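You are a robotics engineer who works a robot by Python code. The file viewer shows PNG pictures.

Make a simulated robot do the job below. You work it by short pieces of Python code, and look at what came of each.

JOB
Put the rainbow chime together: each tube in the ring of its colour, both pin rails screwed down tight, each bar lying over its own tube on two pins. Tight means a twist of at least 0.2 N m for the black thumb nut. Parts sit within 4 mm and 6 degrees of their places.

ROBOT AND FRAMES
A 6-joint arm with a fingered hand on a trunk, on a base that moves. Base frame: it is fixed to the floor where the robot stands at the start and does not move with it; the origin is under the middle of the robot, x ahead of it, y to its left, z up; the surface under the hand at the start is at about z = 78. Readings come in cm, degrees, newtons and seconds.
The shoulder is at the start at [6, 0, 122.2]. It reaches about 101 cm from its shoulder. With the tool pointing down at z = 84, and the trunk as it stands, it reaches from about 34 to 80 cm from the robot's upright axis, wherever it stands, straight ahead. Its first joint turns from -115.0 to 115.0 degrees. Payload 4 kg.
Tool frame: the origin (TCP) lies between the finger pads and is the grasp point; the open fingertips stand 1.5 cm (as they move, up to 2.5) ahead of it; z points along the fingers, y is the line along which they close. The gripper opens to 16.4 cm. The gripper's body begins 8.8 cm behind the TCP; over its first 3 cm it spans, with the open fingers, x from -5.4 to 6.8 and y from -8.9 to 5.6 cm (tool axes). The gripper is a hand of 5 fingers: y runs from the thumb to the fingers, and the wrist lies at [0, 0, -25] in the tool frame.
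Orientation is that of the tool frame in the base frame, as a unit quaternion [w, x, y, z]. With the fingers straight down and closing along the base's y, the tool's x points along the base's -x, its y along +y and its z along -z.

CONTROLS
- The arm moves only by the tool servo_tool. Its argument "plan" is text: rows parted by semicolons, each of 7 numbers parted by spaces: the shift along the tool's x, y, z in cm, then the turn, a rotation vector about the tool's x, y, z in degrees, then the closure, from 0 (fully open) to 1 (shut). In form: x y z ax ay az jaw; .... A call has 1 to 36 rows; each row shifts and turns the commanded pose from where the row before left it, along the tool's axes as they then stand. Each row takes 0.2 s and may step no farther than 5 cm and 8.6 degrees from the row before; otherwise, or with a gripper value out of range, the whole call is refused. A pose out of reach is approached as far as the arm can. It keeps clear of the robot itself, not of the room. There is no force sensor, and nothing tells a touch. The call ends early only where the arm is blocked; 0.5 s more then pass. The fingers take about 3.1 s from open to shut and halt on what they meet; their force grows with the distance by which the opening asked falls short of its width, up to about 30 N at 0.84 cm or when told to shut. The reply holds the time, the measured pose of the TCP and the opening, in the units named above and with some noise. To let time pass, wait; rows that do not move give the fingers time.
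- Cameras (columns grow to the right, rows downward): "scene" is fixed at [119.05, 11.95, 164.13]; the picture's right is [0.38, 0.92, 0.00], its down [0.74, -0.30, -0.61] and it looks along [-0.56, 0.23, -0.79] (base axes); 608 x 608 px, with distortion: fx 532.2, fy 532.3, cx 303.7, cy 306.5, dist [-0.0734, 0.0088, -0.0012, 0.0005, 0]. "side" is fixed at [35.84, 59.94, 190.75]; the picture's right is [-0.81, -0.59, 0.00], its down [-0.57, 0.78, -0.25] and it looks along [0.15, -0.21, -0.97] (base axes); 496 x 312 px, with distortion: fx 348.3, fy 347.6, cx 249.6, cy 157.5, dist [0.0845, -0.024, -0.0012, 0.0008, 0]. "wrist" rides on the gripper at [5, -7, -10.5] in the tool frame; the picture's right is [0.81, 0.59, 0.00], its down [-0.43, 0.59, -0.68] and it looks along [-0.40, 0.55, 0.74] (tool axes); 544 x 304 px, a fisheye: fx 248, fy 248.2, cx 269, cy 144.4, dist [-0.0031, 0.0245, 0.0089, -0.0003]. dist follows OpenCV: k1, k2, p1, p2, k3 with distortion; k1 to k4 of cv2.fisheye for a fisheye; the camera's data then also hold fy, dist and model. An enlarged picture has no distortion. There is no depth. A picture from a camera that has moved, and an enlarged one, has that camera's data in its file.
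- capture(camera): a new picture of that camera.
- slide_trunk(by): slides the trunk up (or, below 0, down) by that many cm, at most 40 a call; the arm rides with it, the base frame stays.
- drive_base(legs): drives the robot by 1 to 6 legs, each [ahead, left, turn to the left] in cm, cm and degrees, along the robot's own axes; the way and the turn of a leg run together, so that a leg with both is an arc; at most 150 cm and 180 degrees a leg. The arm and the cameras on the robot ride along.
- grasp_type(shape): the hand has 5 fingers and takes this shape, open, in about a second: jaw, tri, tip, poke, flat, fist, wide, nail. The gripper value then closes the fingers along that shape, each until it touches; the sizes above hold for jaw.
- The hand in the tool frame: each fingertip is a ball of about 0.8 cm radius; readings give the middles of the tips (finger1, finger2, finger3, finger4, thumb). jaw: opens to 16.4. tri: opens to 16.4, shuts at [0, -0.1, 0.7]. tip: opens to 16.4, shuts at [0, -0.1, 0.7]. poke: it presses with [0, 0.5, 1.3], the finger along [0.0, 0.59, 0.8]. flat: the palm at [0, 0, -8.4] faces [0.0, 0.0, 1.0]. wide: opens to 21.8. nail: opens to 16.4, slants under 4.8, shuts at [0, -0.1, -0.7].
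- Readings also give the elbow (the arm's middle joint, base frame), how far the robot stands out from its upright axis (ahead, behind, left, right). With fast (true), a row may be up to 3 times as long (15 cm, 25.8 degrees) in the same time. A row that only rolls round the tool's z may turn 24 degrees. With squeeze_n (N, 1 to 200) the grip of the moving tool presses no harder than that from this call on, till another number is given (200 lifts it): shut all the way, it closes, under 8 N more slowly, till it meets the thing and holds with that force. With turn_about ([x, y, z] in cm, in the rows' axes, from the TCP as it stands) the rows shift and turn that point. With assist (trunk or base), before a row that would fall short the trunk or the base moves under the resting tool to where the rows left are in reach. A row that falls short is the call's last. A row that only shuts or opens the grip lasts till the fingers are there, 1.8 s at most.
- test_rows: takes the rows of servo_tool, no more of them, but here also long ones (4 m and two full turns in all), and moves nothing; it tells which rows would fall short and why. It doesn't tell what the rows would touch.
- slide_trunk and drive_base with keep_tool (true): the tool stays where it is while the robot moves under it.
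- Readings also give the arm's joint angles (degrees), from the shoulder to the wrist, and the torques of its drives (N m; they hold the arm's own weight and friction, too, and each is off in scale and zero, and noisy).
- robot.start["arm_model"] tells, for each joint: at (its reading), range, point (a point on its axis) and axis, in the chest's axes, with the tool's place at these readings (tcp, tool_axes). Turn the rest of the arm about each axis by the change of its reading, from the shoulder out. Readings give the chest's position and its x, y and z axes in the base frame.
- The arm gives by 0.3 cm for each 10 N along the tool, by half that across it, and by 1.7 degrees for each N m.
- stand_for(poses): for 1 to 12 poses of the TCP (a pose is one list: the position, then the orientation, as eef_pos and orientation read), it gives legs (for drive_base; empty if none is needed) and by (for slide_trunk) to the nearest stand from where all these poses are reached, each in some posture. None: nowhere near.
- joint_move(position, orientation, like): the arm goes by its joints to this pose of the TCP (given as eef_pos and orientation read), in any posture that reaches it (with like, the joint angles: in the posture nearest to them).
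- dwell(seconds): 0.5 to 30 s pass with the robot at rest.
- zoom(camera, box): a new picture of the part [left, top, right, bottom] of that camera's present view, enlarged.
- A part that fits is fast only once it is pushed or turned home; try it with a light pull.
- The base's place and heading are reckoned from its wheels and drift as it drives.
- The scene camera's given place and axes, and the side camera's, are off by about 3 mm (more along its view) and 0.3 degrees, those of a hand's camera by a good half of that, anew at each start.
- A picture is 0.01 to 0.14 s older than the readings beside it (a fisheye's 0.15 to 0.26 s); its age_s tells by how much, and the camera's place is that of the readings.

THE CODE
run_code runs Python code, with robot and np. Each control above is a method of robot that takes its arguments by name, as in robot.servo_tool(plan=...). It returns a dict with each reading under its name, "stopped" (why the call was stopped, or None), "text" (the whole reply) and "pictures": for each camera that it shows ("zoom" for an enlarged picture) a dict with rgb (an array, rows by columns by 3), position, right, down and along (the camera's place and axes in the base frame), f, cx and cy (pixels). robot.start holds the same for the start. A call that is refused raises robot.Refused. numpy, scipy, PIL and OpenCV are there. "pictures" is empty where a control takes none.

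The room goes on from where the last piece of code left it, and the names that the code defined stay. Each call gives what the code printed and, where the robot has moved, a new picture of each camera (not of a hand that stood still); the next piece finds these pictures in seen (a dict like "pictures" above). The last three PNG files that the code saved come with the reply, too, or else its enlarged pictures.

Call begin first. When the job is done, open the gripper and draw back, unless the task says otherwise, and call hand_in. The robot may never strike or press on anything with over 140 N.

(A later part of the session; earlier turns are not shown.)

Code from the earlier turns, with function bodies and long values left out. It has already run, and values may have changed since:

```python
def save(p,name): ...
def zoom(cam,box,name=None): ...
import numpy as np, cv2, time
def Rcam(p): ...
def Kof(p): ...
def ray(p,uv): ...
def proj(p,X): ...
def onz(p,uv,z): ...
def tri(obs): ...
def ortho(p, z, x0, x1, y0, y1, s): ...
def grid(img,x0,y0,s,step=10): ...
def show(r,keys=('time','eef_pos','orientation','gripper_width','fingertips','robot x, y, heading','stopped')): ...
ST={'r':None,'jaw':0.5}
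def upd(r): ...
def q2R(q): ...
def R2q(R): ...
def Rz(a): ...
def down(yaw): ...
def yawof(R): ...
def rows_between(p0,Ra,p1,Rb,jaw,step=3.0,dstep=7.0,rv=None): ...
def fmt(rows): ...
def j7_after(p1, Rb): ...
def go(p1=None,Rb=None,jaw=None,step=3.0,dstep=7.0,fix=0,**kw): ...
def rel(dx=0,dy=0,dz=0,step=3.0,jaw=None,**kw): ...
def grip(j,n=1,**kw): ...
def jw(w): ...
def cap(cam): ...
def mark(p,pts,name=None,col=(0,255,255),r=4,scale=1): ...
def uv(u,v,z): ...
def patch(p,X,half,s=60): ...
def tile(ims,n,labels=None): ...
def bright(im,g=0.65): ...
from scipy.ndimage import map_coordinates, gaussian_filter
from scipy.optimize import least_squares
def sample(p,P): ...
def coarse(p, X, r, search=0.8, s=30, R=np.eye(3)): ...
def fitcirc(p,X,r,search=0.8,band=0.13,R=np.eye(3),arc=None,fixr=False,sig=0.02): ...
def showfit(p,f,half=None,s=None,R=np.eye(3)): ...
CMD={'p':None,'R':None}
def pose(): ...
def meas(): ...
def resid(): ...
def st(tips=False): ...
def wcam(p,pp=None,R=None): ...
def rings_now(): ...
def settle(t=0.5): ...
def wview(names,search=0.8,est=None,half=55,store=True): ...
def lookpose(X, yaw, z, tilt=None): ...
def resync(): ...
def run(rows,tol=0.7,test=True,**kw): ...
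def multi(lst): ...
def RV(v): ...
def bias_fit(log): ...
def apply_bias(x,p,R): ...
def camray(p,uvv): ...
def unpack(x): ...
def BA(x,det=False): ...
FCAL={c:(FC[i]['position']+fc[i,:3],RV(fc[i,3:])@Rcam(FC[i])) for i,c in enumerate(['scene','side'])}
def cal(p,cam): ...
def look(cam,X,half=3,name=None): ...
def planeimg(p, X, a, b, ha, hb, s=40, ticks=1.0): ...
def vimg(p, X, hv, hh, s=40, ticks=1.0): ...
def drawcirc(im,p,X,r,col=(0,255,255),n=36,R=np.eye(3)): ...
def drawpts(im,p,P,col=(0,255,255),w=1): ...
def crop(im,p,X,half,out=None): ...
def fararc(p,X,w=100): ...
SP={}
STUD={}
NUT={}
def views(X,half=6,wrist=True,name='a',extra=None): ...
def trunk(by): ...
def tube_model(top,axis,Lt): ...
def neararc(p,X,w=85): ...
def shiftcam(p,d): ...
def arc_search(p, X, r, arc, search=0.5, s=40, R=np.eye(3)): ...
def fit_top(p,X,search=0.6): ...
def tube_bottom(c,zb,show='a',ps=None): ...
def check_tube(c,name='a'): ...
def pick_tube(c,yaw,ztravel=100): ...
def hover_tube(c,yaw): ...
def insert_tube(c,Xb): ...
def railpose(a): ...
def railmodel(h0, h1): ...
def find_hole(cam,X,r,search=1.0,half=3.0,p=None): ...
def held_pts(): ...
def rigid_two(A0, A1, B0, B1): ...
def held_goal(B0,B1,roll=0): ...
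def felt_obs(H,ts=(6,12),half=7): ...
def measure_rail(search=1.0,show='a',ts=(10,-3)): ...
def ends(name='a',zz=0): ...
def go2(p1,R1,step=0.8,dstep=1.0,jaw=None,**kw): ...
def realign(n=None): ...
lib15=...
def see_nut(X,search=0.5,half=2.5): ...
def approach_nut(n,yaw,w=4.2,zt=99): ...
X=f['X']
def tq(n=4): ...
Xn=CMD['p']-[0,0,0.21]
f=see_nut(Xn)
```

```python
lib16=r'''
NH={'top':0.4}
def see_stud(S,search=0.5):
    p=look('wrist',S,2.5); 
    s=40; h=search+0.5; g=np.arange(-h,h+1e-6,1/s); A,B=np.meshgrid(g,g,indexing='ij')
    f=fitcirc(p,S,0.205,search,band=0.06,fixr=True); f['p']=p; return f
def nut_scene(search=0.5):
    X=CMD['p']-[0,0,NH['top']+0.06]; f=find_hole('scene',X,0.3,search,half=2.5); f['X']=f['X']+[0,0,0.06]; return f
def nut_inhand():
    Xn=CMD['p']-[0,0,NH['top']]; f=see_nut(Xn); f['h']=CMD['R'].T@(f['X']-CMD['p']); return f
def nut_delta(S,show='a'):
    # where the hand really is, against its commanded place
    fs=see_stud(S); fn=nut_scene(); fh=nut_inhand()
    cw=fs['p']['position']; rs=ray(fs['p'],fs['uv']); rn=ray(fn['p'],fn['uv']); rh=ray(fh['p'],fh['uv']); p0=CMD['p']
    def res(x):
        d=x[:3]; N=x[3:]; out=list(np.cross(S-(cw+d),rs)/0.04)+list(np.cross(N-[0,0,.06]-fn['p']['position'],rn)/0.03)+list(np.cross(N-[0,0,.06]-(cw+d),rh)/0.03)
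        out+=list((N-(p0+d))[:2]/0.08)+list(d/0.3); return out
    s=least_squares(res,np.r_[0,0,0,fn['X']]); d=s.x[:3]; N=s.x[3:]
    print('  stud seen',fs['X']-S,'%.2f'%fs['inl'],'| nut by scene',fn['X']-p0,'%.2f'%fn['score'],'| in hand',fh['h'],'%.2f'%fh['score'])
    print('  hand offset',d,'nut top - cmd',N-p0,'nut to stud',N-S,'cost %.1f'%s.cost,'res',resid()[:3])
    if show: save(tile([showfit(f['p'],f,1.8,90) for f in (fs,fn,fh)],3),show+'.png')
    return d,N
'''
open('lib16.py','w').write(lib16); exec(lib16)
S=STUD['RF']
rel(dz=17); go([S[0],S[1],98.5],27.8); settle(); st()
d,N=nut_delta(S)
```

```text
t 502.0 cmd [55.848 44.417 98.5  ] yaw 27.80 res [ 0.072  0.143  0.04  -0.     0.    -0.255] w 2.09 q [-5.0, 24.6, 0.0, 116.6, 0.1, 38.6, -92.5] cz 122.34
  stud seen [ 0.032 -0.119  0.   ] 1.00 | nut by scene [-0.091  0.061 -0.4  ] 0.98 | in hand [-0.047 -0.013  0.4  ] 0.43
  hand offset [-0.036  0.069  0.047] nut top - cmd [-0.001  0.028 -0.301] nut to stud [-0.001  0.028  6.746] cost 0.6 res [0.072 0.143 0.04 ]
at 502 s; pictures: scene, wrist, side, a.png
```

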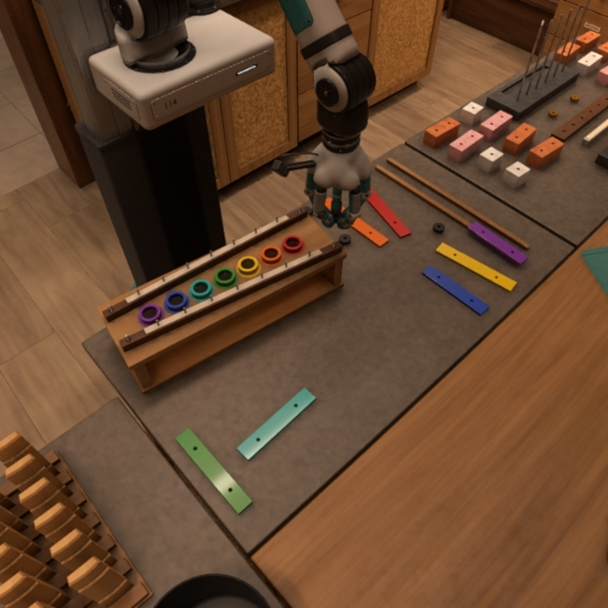

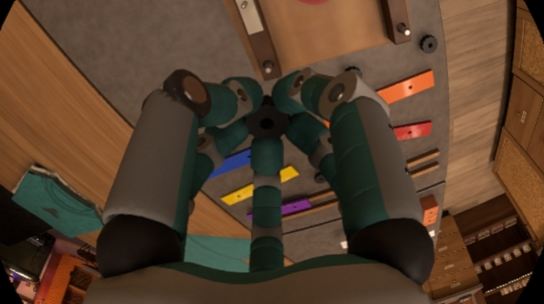

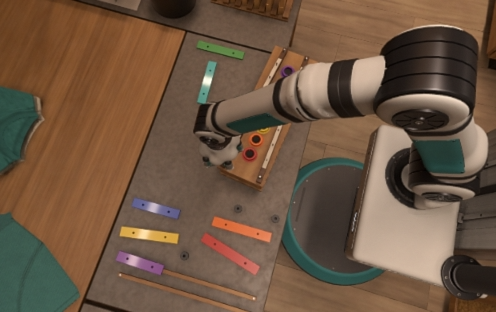

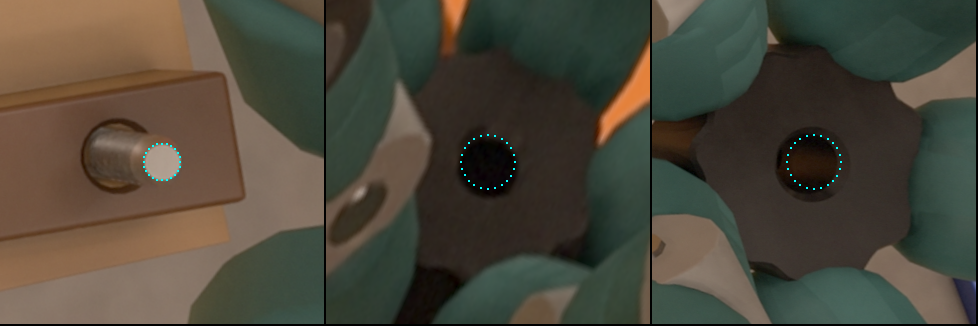

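```python
NH['top']=0.30
def nut_state(S,tag='',show=None):
    fn=nut_scene(0.6); fh=nut_inhand()
    # height of the nut's top if it is on the stud's axis
    o=fn['p']['position']; r_=ray(fn['p'],fn['uv']); t=((S-o)[:2]@r_[:2])/(r_[:2]@r_[:2]); P=o+t*r_
    print(tag,'cmd z %.2f yaw %.0f'%(CMD['p'][2],yawof(CMD['R'])),'| scene: xy off',fn['X'][:2]-S[:2],'top z if on axis %.2f lateral %.2f sc %.2f'%(P[2]+0.06,np.linalg.norm((P-S)[:2]),fn['score']),'| in hand',fh['h'][:2],'sc %.2f'%fh['score'],'| res z %.2f'%resid()[2],'tq',ST['r']['joint torques'][1],ST['r']['joint torques'][3],ST['r']['joint torques'][6])
    if show: save(tile([showfit(f['p'],f,2.5,80) for f in (fn,fh)],2),show+'.png')
    return fn,fh,P[2]+0.06
go([S[0],S[1]-0.03,93.35],step=1); settle(); fn,fh,_=nut_state(S)
d=S[:2]-fn['X'][:2]
rel(d[0]*0.6,d[1]*0.6,-0.25,step=0.15); settle(); nut_state(S)
for k in range(3):
    rel(dz=-0.15); settle(); nut_state(S,show='a')
```

```text
cmd z 93.35 yaw 28 | scene: xy off [0.024 0.04 ] top z if on axis 93.05 lateral 0.05 sc 1.00 | in hand [ 0.018 -0.081] sc 0.40 | res z 0.05 tq -18.4 -6.68 -0.09
 cmd z 93.10 yaw 28 | scene: xy off [0.131 0.003] top z if on axis 92.68 lateral 0.06 sc 0.88 | in hand [-0.055 -0.183] sc 0.27 | res z 0.14 tq -18.88 -6.67 -0.05
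 cmd z 92.95 yaw 28 | scene: xy off [ 0.039 -0.048] top z if on axis 92.59 lateral 0.02 sc 0.85 | in hand [ 0.05  -0.133] sc 0.15 | res z 0.01 tq -18.27 -6.53 -0.09
 cmd z 92.80 yaw 28 | scene: xy off [0.062 0.029] top z if on axis 92.46 lateral 0.05 sc 0.78 | in hand [-0.131 -0.194] sc 0.04 | res z 0.02 tq -18.76 -6.38 -0.08
 cmd z 92.65 yaw 28 | scene: xy off [ 0.069 -0.052] top z if on axis 92.26 lateral 0.01 sc 0.75 | in hand [ 0.234 -0.388] sc 0.08 | res z 0.04 tq -18.37 -6.27 -0.08
at 508 s; pictures: scene, wrist, side, a.png
```

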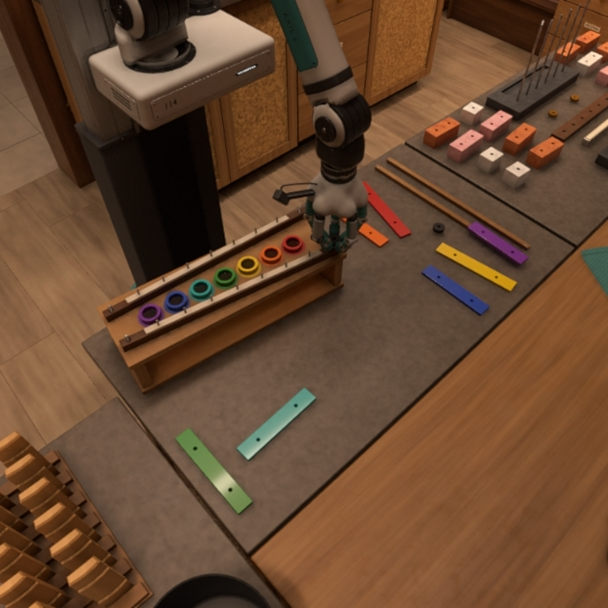

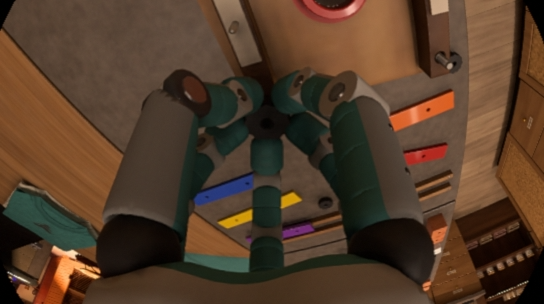

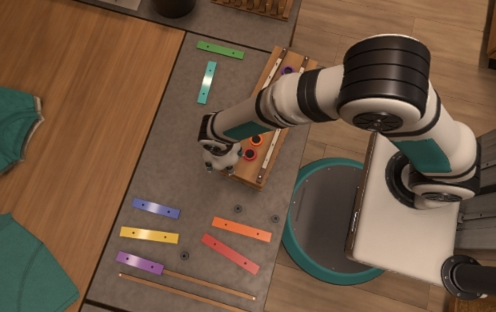

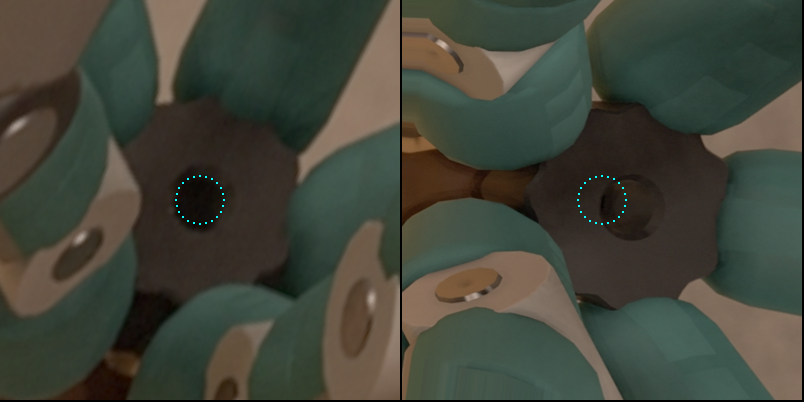

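```python
def nut_top(S,zguess,show=None):
    f=find_hole('scene',np.r_[S[:2],zguess-0.06],0.3,0.7,half=2.5)
    o=f['p']['position']; r_=ray(f['p'],f['uv']); t=((S-o)[:2]@r_[:2])/(r_[:2]@r_[:2]); P=o+t*r_
    return P[2]+0.06,np.linalg.norm((P-S)[:2]),f
ims=[]
for k in range(4):
    rel(dz=-0.15); t=tq(2); z,lat,f=nut_top(S,CMD['p'][2]-0.35)
    print('cmd %.2f top %.2f diff %.2f lat %.2f sc %.2f res z %.2f'%(CMD['p'][2],z,CMD['p'][2]-z,lat,f['score'],resid()[2]),t,np.array(ST['r']['fingertips'])[:,2])
    ims.append(bright(zoom('wrist',[222,75,314,167])['rgb'],0.5)[::2,::2])
    if CMD['p'][2]-z<0.15: break
save(tile(ims,4),'a.png')
```

```text
cmd 92.50 top 92.06 diff 0.44 lat 0.02 sc 0.71 res z 0.13 [ -0.295 -18.85    0.65   -6.64    0.165  -0.1    -0.06 ] [0.58 0.78 0.62 0.74 0.62]
cmd 92.35 top 91.98 diff 0.37 lat 0.05 sc 0.76 res z -0.02 [ -0.005 -19.295   0.59   -6.7     0.12   -0.385  -0.065] [0.58 0.78 0.62 0.74 0.62]
cmd 92.20 top 91.93 diff 0.27 lat 0.02 sc 0.73 res z 0.01 [ -0.44  -19.69    0.445  -7.365   0.285  -0.58   -0.105] [0.58 0.78 0.62 0.54 0.59]
cmd 92.05 top 91.94 diff 0.11 lat 0.01 sc 0.75 res z 0.14 [ -0.81  -18.355   0.555  -7.11    0.32   -0.71   -0.08 ] [0.58 0.78 0.54 0.54 0.59]
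at 515 s; pictures: scene, wrist, side, a.png
```

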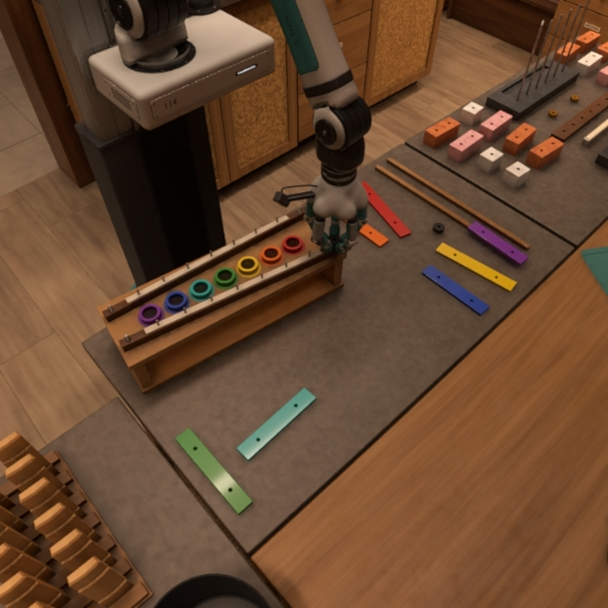

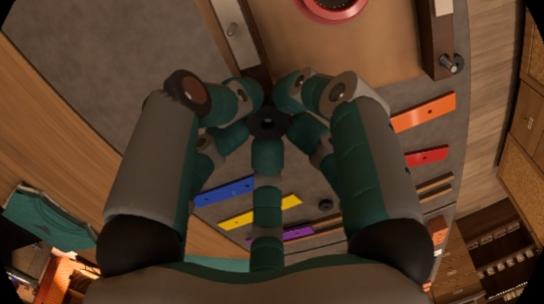

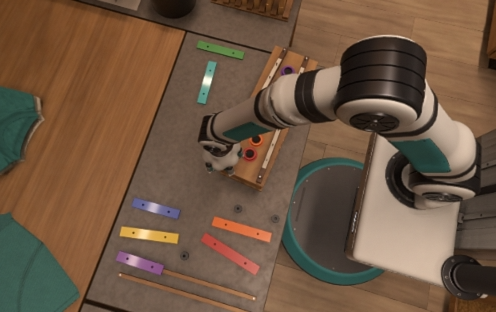

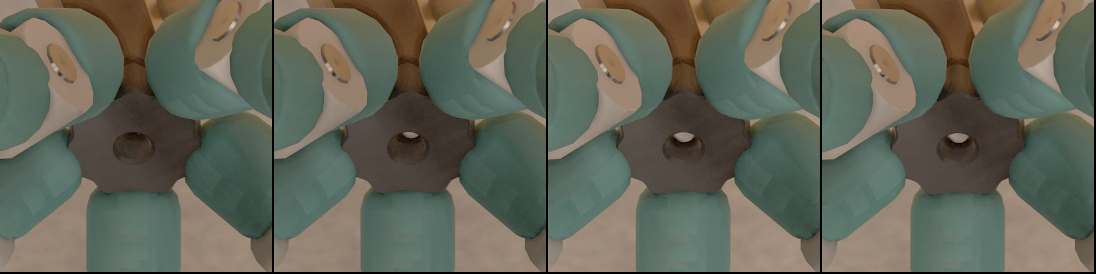

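```python
def turn(deg,dz=0,step=8.0,**kw):
    n=int(np.ceil(abs(deg)/step)); return run([[0,0,-dz/n,0,0,deg/n,ST['jaw']]]*n,**kw)
rel(dz=0.07)
for k in range(2):
    turn(72); t=tq(2); z,lat,f=nut_top(S,91.9)
    print('cmd %.2f yaw %.0f top %.2f diff %.2f lat %.2f sc %.2f res'%(CMD['p'][2],yawof(CMD['R']),z,CMD['p'][2]-z,lat,f['score']),resid(),t)
ps=views(S,4)
```

```text
cmd 92.12 yaw -44 top 91.90 diff 0.22 lat 0.02 sc 0.92 res [ 0.017  0.227  0.1   -0.126  0.299  0.151] [ -0.56  -18.635   0.41   -6.7     0.27   -0.455  -0.1  ]
cmd 92.12 yaw -116 top 91.89 diff 0.23 lat 0.02 sc 0.81 res [ 0.037  0.237  0.1   -0.037 -0.158 -0.457] [  0.67  -19.7     0.33   -7.66    0.065  -0.585  -0.06 ]
at 521 s; pictures: scene, wrist, side, a.png
```

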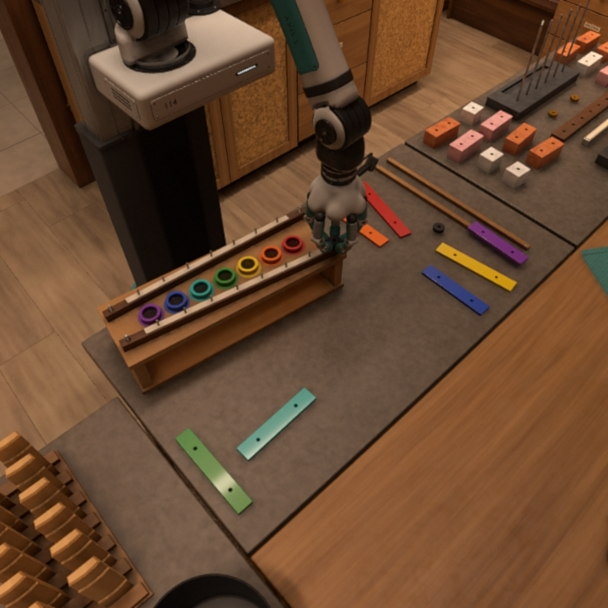

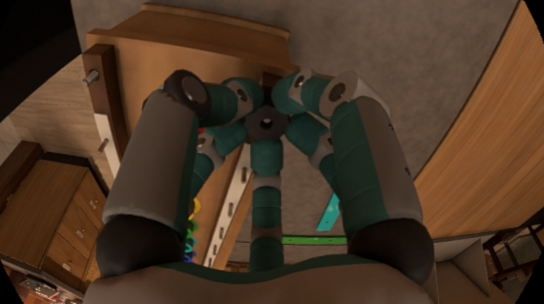

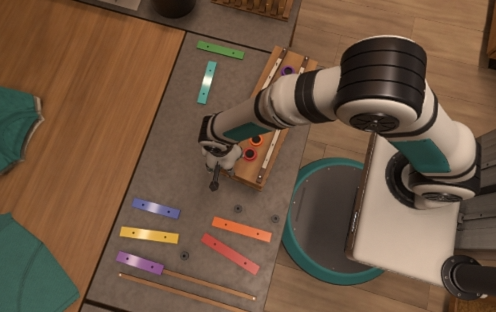

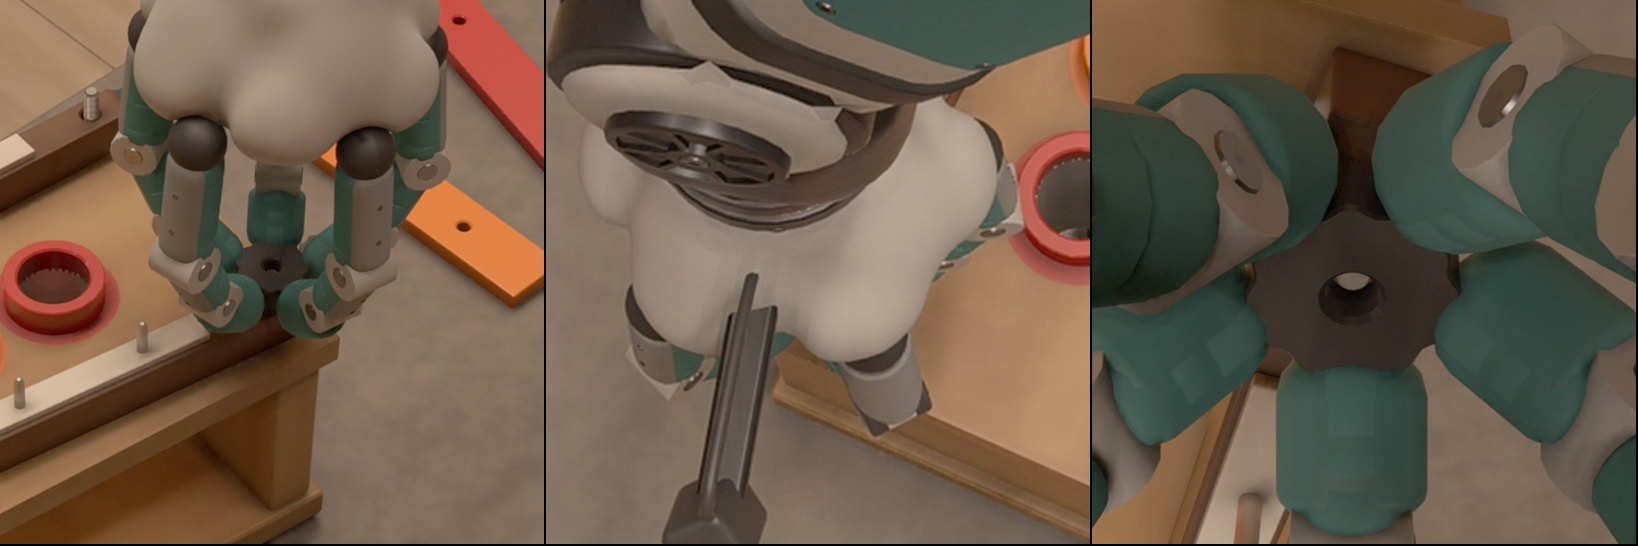

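```python
lib17=r'''
def turn(deg,dz=0,step=8.0,**kw):
    n=int(np.ceil(abs(deg)/step)); return run([[0,0,-dz/n,0,0,deg/n,ST['jaw']]]*n,**kw)
def j7(): return ST['r']['joint angles'][6]
def tq(n=4):
    T=[]
    for i in range(n):
        r=upd(robot.dwell(seconds=0.5)); T.append(r['joint torques'])
    return np.mean(T,0)
def nut_top(S,zguess,search=0.5):
    p=look('scene',np.r_[S[:2],zguess],2.5)
    f=find_hole('scene',np.r_[S[:2],zguess-0.06],0.3,search,p=p)
    o=f['p']['position']; r_=ray(f['p'],f['uv']); t=((S-o)[:2]@r_[:2])/(r_[:2]@r_[:2]); P=o+t*r_
    return P[2]+0.06,np.linalg.norm((P-S)[:2]),f
def rewind(to=-165,lift=0.7):
    grip(jw(3.7)); rel(dz=lift); turn(to-j7(),step=22)
def stroke(ztop,to=165,sq=8,diff=0.25,pitch=0.1):
    go2([CMD['p'][0],CMD['p'][1],ztop+diff],CMD['R'],step=0.5); grip(1.0,2,squeeze_n=sq)
    a=to-j7(); dz=-pitch*a/360
    turn(a/4,step=15); rel(dz=dz/2); turn(a/2,step=15); t1=ST['r']['joint torques']; rel(dz=dz/2); turn(a/4,step=15)
    return t1
'''
open('lib17.py','w').write(lib17); exec(lib17)
az=np.radians(24.8); rel(-0.05*np.cos(az),-0.05*np.sin(az),-0.03)
turn(72,step=15); t=tq(2); z,lat,f=nut_top(S,91.9); print(j7(),z,lat,f['score'],t)
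turn(165-j7(),step=15); st(True)
rewind(); st(True); settle(); 
ps=views(S,4)
```

```text
123.5 91.86016489937732 0.014405225627534417 0.7568132877349854 [  0.74  -18.435   0.435  -5.105  -0.06    0.4    -0.04 ]
t 525.0 cmd [55.787 44.342 92.09 ] yaw 130.30 res [ 0.063  0.268  0.1   -0.048 -0.104 -0.202] w 2.1 q [-5.0, 32.7, 0.0, 116.2, 0.0, 31.0, 165.0] cz 122.36
  tips [[1.76, -0.61, 0.58], [1.16, 1.5, 0.68], [-1.1, 1.54, 0.61], [-1.79, -0.57, 0.59], [0.0, -1.78, 0.59]] tq [-1.58, -18.84, 0.6, -5.21, 0.41, 0.27, -0.08]
t 530.3 cmd [55.787 44.342 92.79 ] yaw 100.20 res [ 0.073  0.178  0.1   -0.015  0.162  0.028] w 3.73 q [-4.8, 32.0, 0.0, 116.1, 0.3, 32.1, -165.6] cz 122.36
  tips [[2.53, -0.9, 0.6], [1.64, 2.23, 0.65], [-1.48, 2.15, 0.56], [-2.52, -0.82, 0.66], [-0.01, -2.75, 0.66]] tq [-0.42, -19.16, 0.53, -6.16, 0.27, -0.14, -0.01]
at 531 s; pictures: scene, wrist, side, a.png
```

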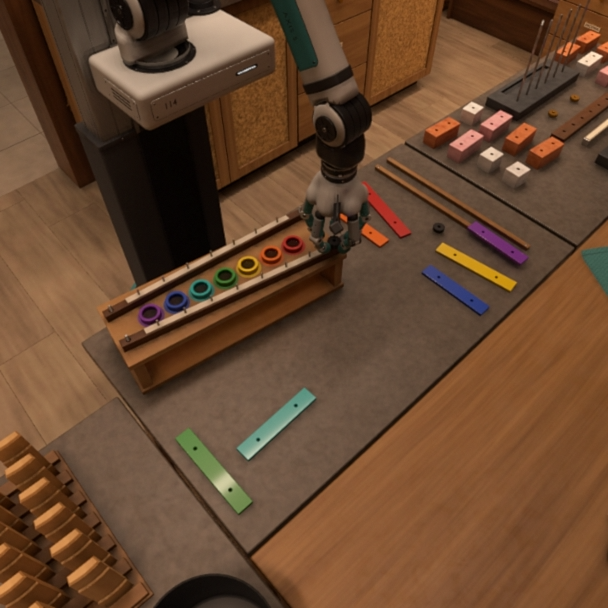

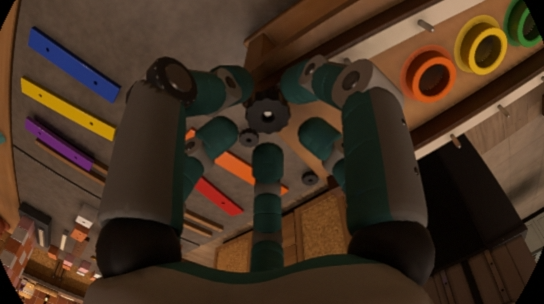

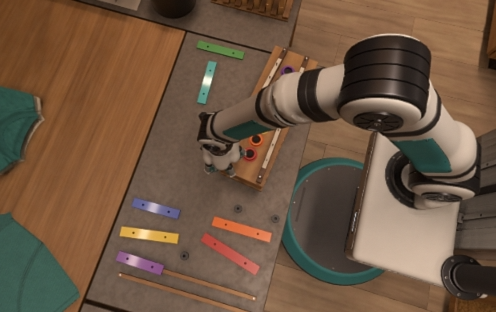

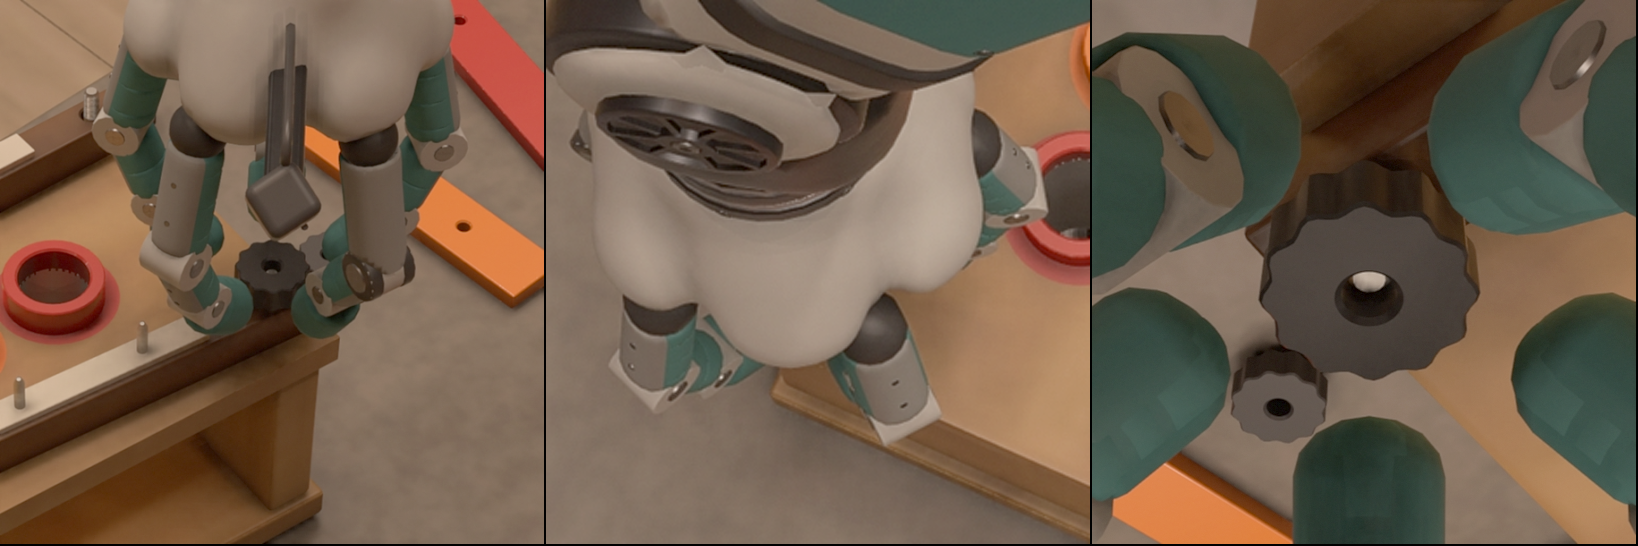

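```python
z,lat,f=nut_top(S,91.85); print('top %.3f lat %.2f'%(z,lat)); ims=[]
for k in range(3):
    t1=stroke(z); t=tq(1); rewind(); settle()
    z2,lat,f=nut_top(S,z-0.09); print('top %.3f lat %.2f sc %.2f'%(z2,lat,f['score']),'mid tq',t1,'end tq',t,'res',resid()[:3])
    ims.append(showfit(f['p'],f,2.5,70)); ims.append(bright(zoom('wrist',[222,70,314,162])['rgb'],0.5)[100:450,100:450])
    if abs(z2-(z-0.09))>0.15: break
    z=z2
save(tile(ims,4),'a.png')
```

```text
top 91.848 lat 0.02
top 91.867 lat 0.10 sc 0.62 mid tq [0.67, -19.76, 0.73, -7.81, 0.07, -0.78, -0.06] end tq [  1.3  -19.11   0.24  -6.08  -0.15   0.08  -0.04] res [0.013 0.308 0.034]
top 91.835 lat 0.07 sc 0.44 mid tq [-1.55, -18.41, 0.66, -5.53, 0.48, 0.42, -0.07] end tq [ -0.4  -18.56   0.64  -6.68   0.23  -0.37  -0.13] res [0.053 0.248 0.034]
top 91.981 lat 0.14 sc 0.31 mid tq [-0.17, -20.9, 0.48, -7.67, 0.45, -0.47, 0.12] end tq [ -0.71 -19.32   0.52  -6.8    0.89  -0.23   0.35] res [-0.047 -0.012  0.047]
at 579 s; pictures: scene, wrist, side, a.png
```

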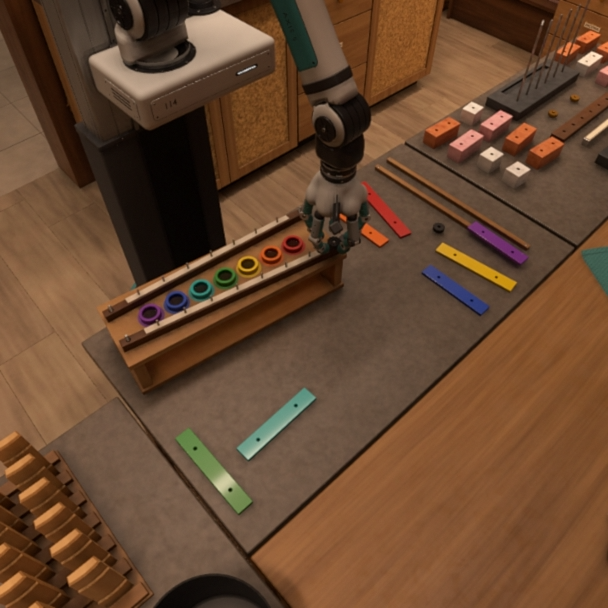

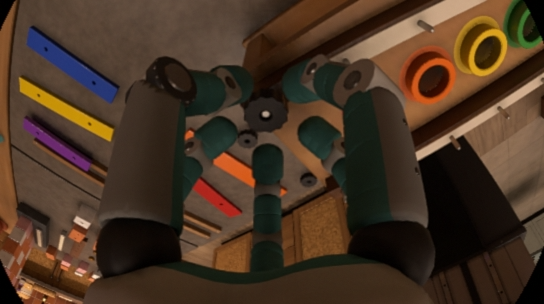

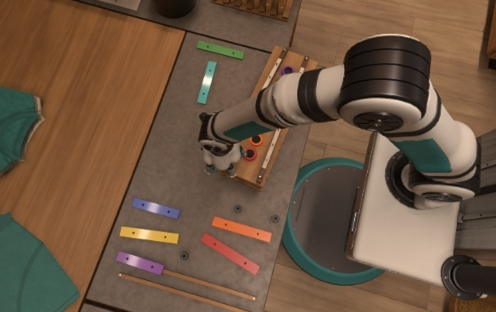

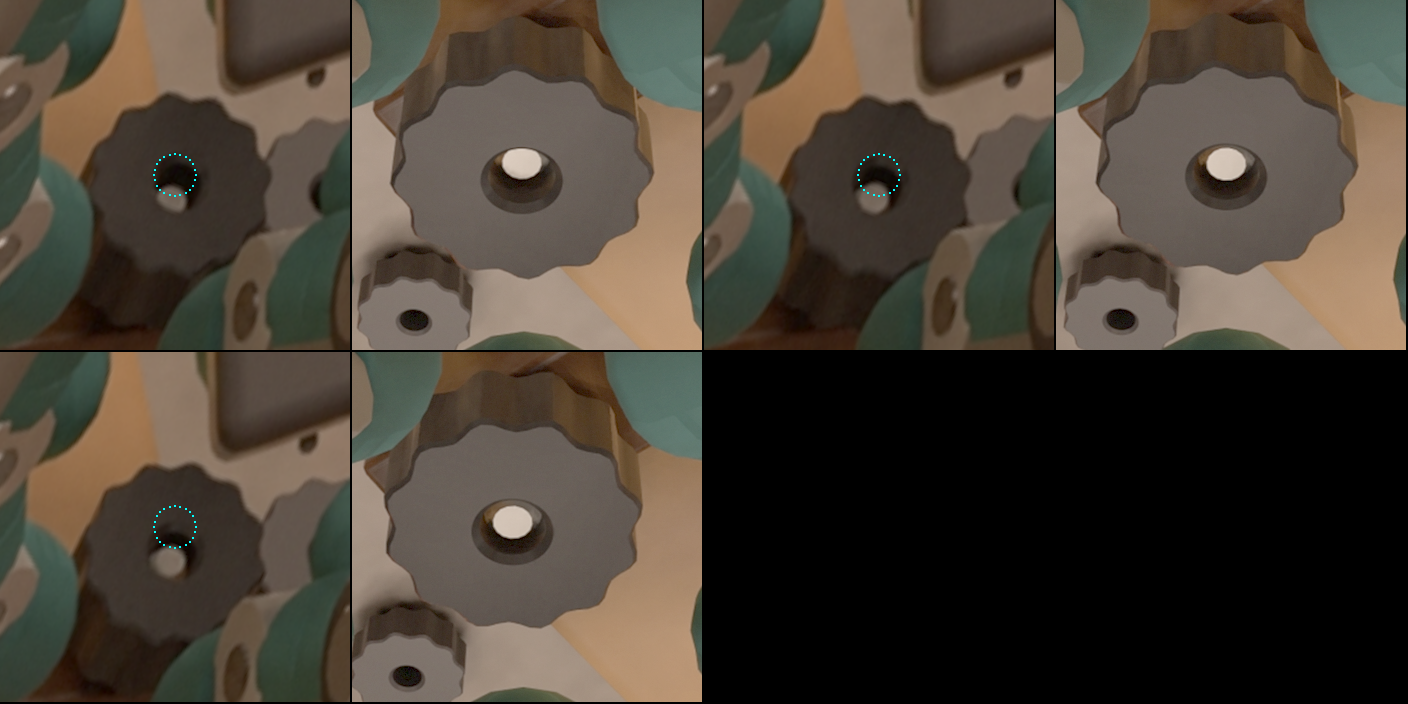

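```python
rel(dz=7); settle()
lib18=r'''
def fit_nut(p,X,search=0.5,arcw=110):
    # the scalloped outline on the far side, fitted with 12 lobes
    X=np.array(X,float); arc=fararc(p,X,arcw)
    if search: X=arc_search(p,X,1.27,arc,search)
    th=np.radians(np.linspace(arc[0],arc[1],160)); D=np.c_[np.cos(th),np.sin(th),0*th]
    for it in range(3):
        rr=np.arange(1.08,1.5,0.005); im,ok=sample(p,X+rr[None,:,None]*D[:,None,:]); im=np.sqrt(np.maximum(im,0))
        g=gaussian_filter(im,(0.7,4,0),order=(0,1,0),mode='nearest').sum(2); k=g.argmax(1); good=(k>1)&(k<len(rr)-2)&(g.max(1)>0.3*np.median(g.max(1)))
        r_=rr[k][good]; t=th[good]
        f=lambda v: r_-(v[0]*np.cos(t)+v[1]*np.sin(t)+NR[0]+v[2]*np.cos(12*t)+v[3]*np.sin(12*t))
        s=least_squares(f,np.zeros(4),loss='cauchy',f_scale=0.02); X=X+[s.x[0],s.x[1],0]
    return dict(X=X,r=NR[0],inl=(np.abs(f(s.x))<0.03).sum()/len(th),uv=proj(p,X),p=p,phase=np.degrees(np.arctan2(s.x[3],s.x[2]))/12,amp=np.hypot(s.x[2],s.x[3]))
NR=[1.28]
def nut_top(S,zguess,search=0.4,p=None):
    if p is None: p=look('scene',np.r_[S[:2],zguess],2.5)
    f=fit_nut(p,np.r_[S[:2],zguess],search)
    o=p['position']; r_=ray(p,f['uv']); t=((S-o)[:2]@r_[:2])/(r_[:2]@r_[:2]); P=o+t*r_
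    return P[2],np.linalg.norm((P-S)[:2]),f
'''
open('lib18.py','w').write(lib18); exec(lib18)
ims=[]
for n in ('n2','n3'):
    f=fit_nut(SP[n][0],NUT[n]); print(n,f['X']-NUT[n],f['inl'],f['amp']); ims.append(showfit(f['p'],f,2.5,70))
go([60,52,104],-150); settle()
z,lat,f=nut_top(S,91.6); print(z,lat,f['inl']); ims.append(showfit(f['p'],f,2.5,70))
ims.append(vimg(f['p'],np.r_[S[:2],90.07],2.5,2.5,70,0.5))
save(tile(ims,4),'a.png')
# low-angle look with the wrist camera
go([56.5,56,93],-144); settle(); st(); p=look('wrist',np.r_[S[:2],90.6],3.5); im=bright(p['rgb'],0.5).copy()
for zz,c in ((z,(0,255,255)),(z-1.24,(255,255,0)),(90.07,(255,0,255))): drawcirc(im,p,np.r_[S[:2],zz],1.28,c,60)
save(tile([bright(p['rgb'],0.5),im],2),'b.png')
```

```text
n2 [ 0.01  -0.026  0.   ] 0.8375 0.05168452097498197
n3 [ 0.014 -0.012  0.   ] 0.83125 0.0534933051975119
91.57397379757131 0.013443320263700764 0.7375
t 590.2 cmd [56.5 56.  93. ] yaw -144.00 res [ 0.07   0.16  -0.16  -0.253  0.038 -0.144] w 3.83 q [-16.0, 38.8, 0.0, 103.1, 0.0, 38.1, 90.2] cz 122.25
at 590 s; pictures: scene, wrist, side, a.png, b.png
```

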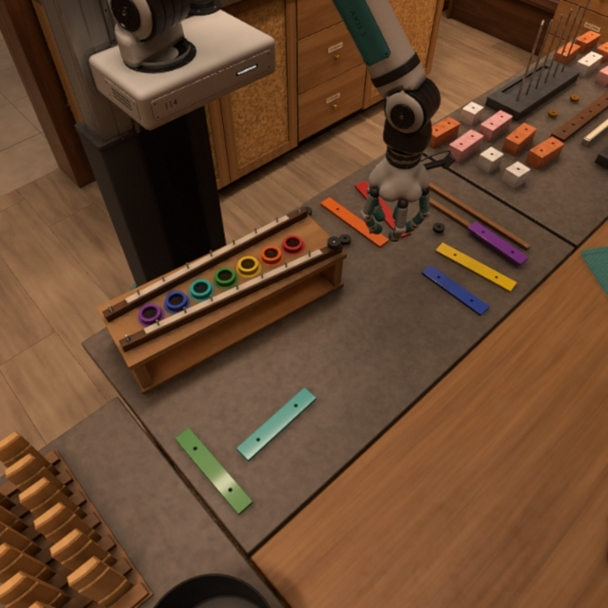

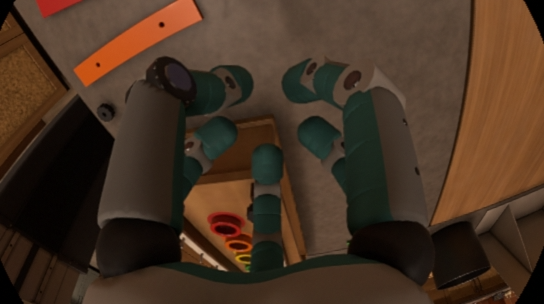

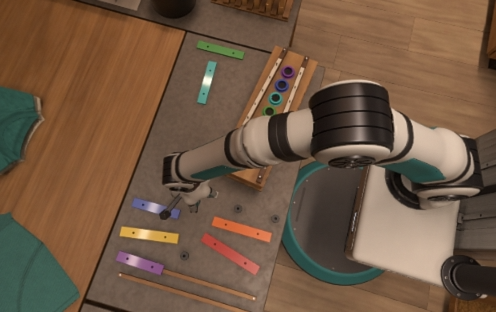

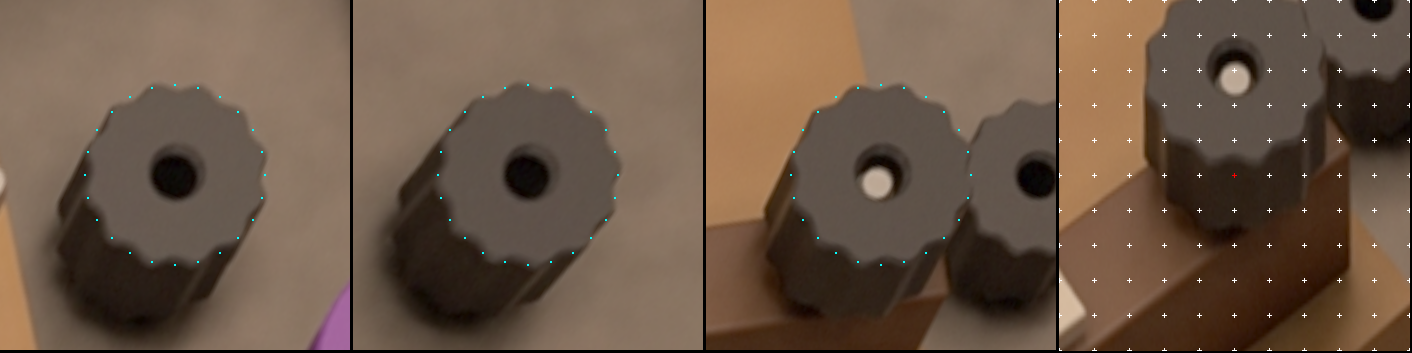

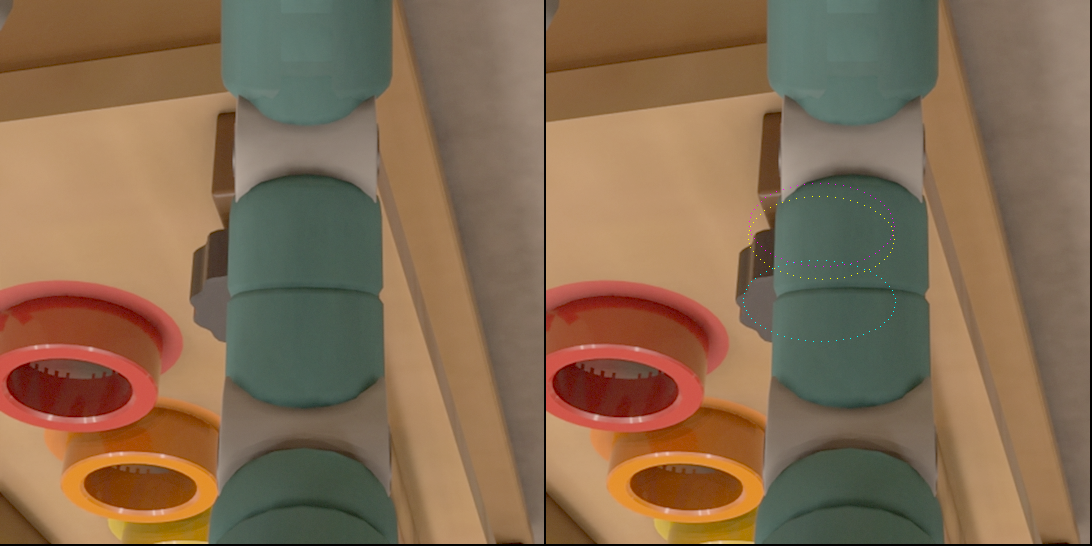

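```python
go([57,60,93],-125); settle(); st(); p=look('wrist',np.r_[S[:2],90.6],3.0); im=bright(p['rgb'],0.5).copy()
for zz,c in ((z,(0,255,255)),(z-1.0,(255,255,0))): drawcirc(im,p,np.r_[S[:2],zz],1.28,c,60)
drawcirc(im,p,np.r_[S[:2],90.07],0.7,(255,0,255),40)
save(tile([bright(p['rgb'],0.5),im],2),'b.png')
def pin_guess(side,k):
    a,b=STUD['R'+side],STUD['P'+side]; d=(a-b)/np.linalg.norm(a-b); X=(a+b)/2+d*(15-5*k); X[2]=91.68+(a[2]-b[2])*(15-5*k)/40.9; return X
ims=[]; labs=[]; PZ={}
for side in 'NF':
    for k in (2,4,6):
        X=pin_guess(side,k)
        for cam in ('scene','side'):
            p=look(cam,X,2); PZ[side,k,cam]=p; ims.append(planeimg(p,X,[1,0,0],[0,1,0],1.0,1.0,100,0.5)); labs.append('%s%d %s'%(side,k,cam))
save(tile(ims,6,labs),'a.png')
```

```text
t 591.7 cmd [57. 60. 93.] yaw -125.00 res [ 0.1   -0.07  -0.01  -0.207  0.151 -0.23 ] w 3.83 q [-18.9, 41.8, 0.0, 97.0, 0.0, 41.2, 74.3] cz 122.25
at 592 s; pictures: scene, wrist, side, b.png, a.png
```

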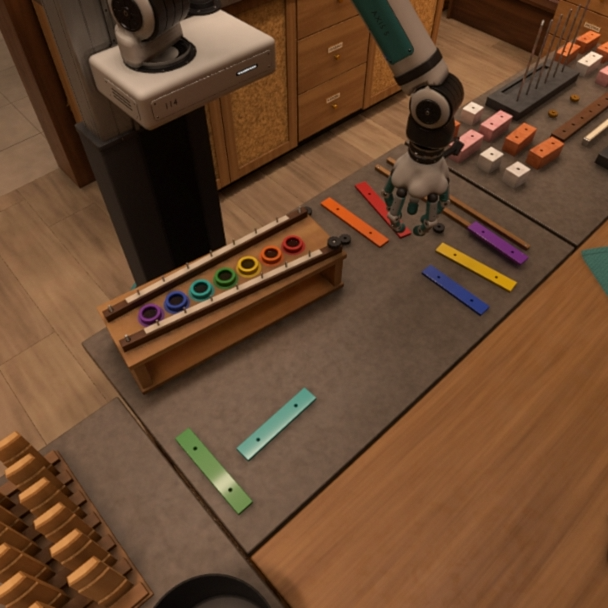

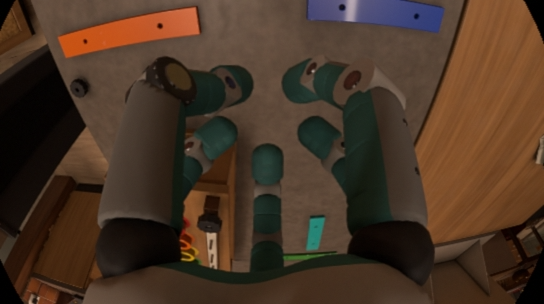

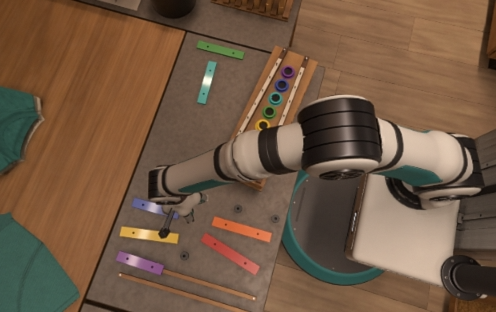

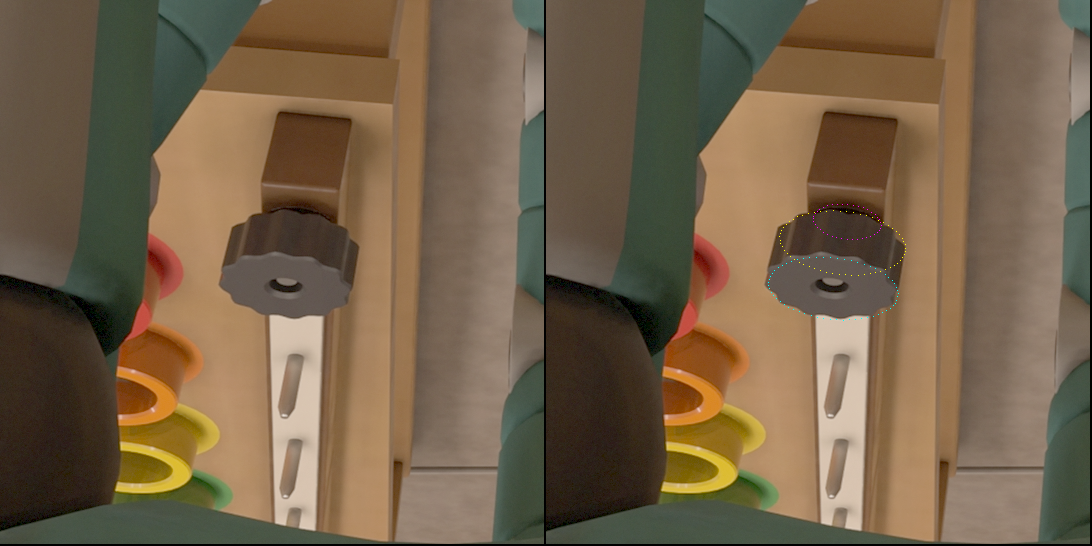

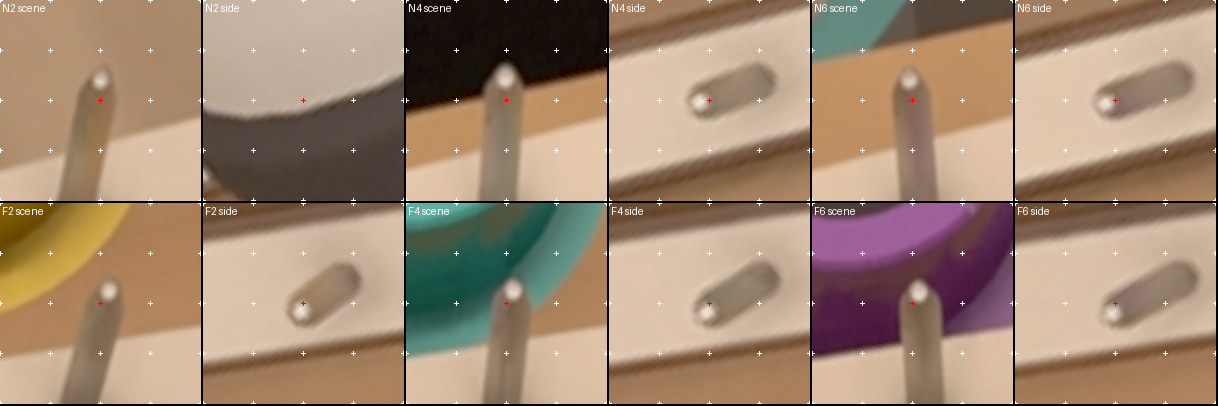

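```python
ZT=78.15
lib19=r'''
def pick_nut(n,yaw,zt=99,zg=79.68):
    f=approach_nut(n,yaw,zt=zt); X=f['X']
    go([X[0],X[1],80.2],step=0.8); settle(); f=see_nut(X); print('  at',f['X']-X,'%.2f'%f['score'])
    if f['score']<0.3 or np.linalg.norm(f['X']-X)>0.35: save(bright(f['p']['rgb']),'err.png'); raise RuntimeError('nut not where expected')
    X=X+0.7*(f['X']-X); grip(jw(3.7)); go([X[0],X[1],zg],step=0.3); grip(1.0,2,squeeze_n=8); settle(); st(True)
    rel(dz=2.4,step=0.8); settle()
    NH['top']=0.3; fh=nut_inhand(); print('  in hand',fh['h'],'%.2f'%fh['score'])
    if fh['score']<0.25 or np.linalg.norm(fh['h'][:2])>0.4: save(bright(fh['p']['rgb']),'err.png'); raise RuntimeError('nut not in hand')
    # put it on the axis along the camera's ray
    r_=CMD['R'].T@ray(fh['p'],fh['uv']); t=-(fh['h'][:2]@r_[:2])/(r_[:2]@r_[:2]); NH['top']=float((fh['h']+t*r_)[2]); print('  top',NH['top'],'side',(fh['h']+t*r_)[:2])
def start_yaw(S):
    c=FCAL['scene'][0]; a=np.degrees(np.arctan2(c[1]-S[1],c[0]-S[0])); best=None
    for k in (1,2,3,4):
        y=a+125.5-72*k; j=j7_after(np.r_[S[:2],93],down(y))
        if abs(j)<165 and (best is None or j<best[1]): best=(y,j)
    return best[0]
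def hover_nut(S):
    p0=CMD['p']; go([p0[0],p0[1],99.5]); go([S[0],S[1],98.5],start_yaw(S)); settle(); st()
    d,N=nut_delta(S); NH['top']=float(CMD['p'][2]-N[2]); return d,N
'''
open('lib19.py','w').write(lib19); exec(lib19)
pick_nut('n3',-40)
S=STUD['PF']; d,N=hover_nut(S)
```

```text
above n3 [-0.247 -0.067  0.   ] 1.32 0.49
  at [0.088 0.038 0.   ] 1.18
t 603.5 cmd [49.865 73.494 79.68 ] yaw -40.00 res [ 0.065  0.246  0.1   -0.147 -0.068 -0.241] w 1.83 q [-33.3, 63.2, 0.0, 79.5, -0.1, 37.0, 3.7] cz 122.35
  tips [[1.71, -0.57, 0.58], [1.11, 1.64, 0.74], [-1.1, 1.57, 0.7], [-1.66, -0.43, 0.73], [0.03, -1.84, 0.74]] tq [-0.55, -25.97, 0.72, -6.94, 0.19, -0.02, -0.07]
  in hand [-0.066  0.096  0.3  ] 0.81
  top 0.15297025499682199 side [0.003 0.002]
t 613.2 cmd [62.33   3.997 98.499] yaw -9.77 res [-0.09   0.113  0.061 -0.114  0.01  -0.218] w 1.95 q [42.9, 32.0, 0.0, 104.3, 0.0, 43.7, -102.8] cz 122.3
  stud seen [ 0.098 -0.228  0.   ] 1.00 | nut by scene [ 0.09   0.341 -0.153] 0.64 | in hand [-0.043  0.031  0.153] 0.59
  hand offset [-0.049  0.291 -0.144] nut top - cmd [-0.017  0.313 -0.28 ] nut to stud [-0.017  0.313  6.823] cost 0.9 res [-0.09   0.113  0.061]
at 613 s; pictures: scene, wrist, side, a.png
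```

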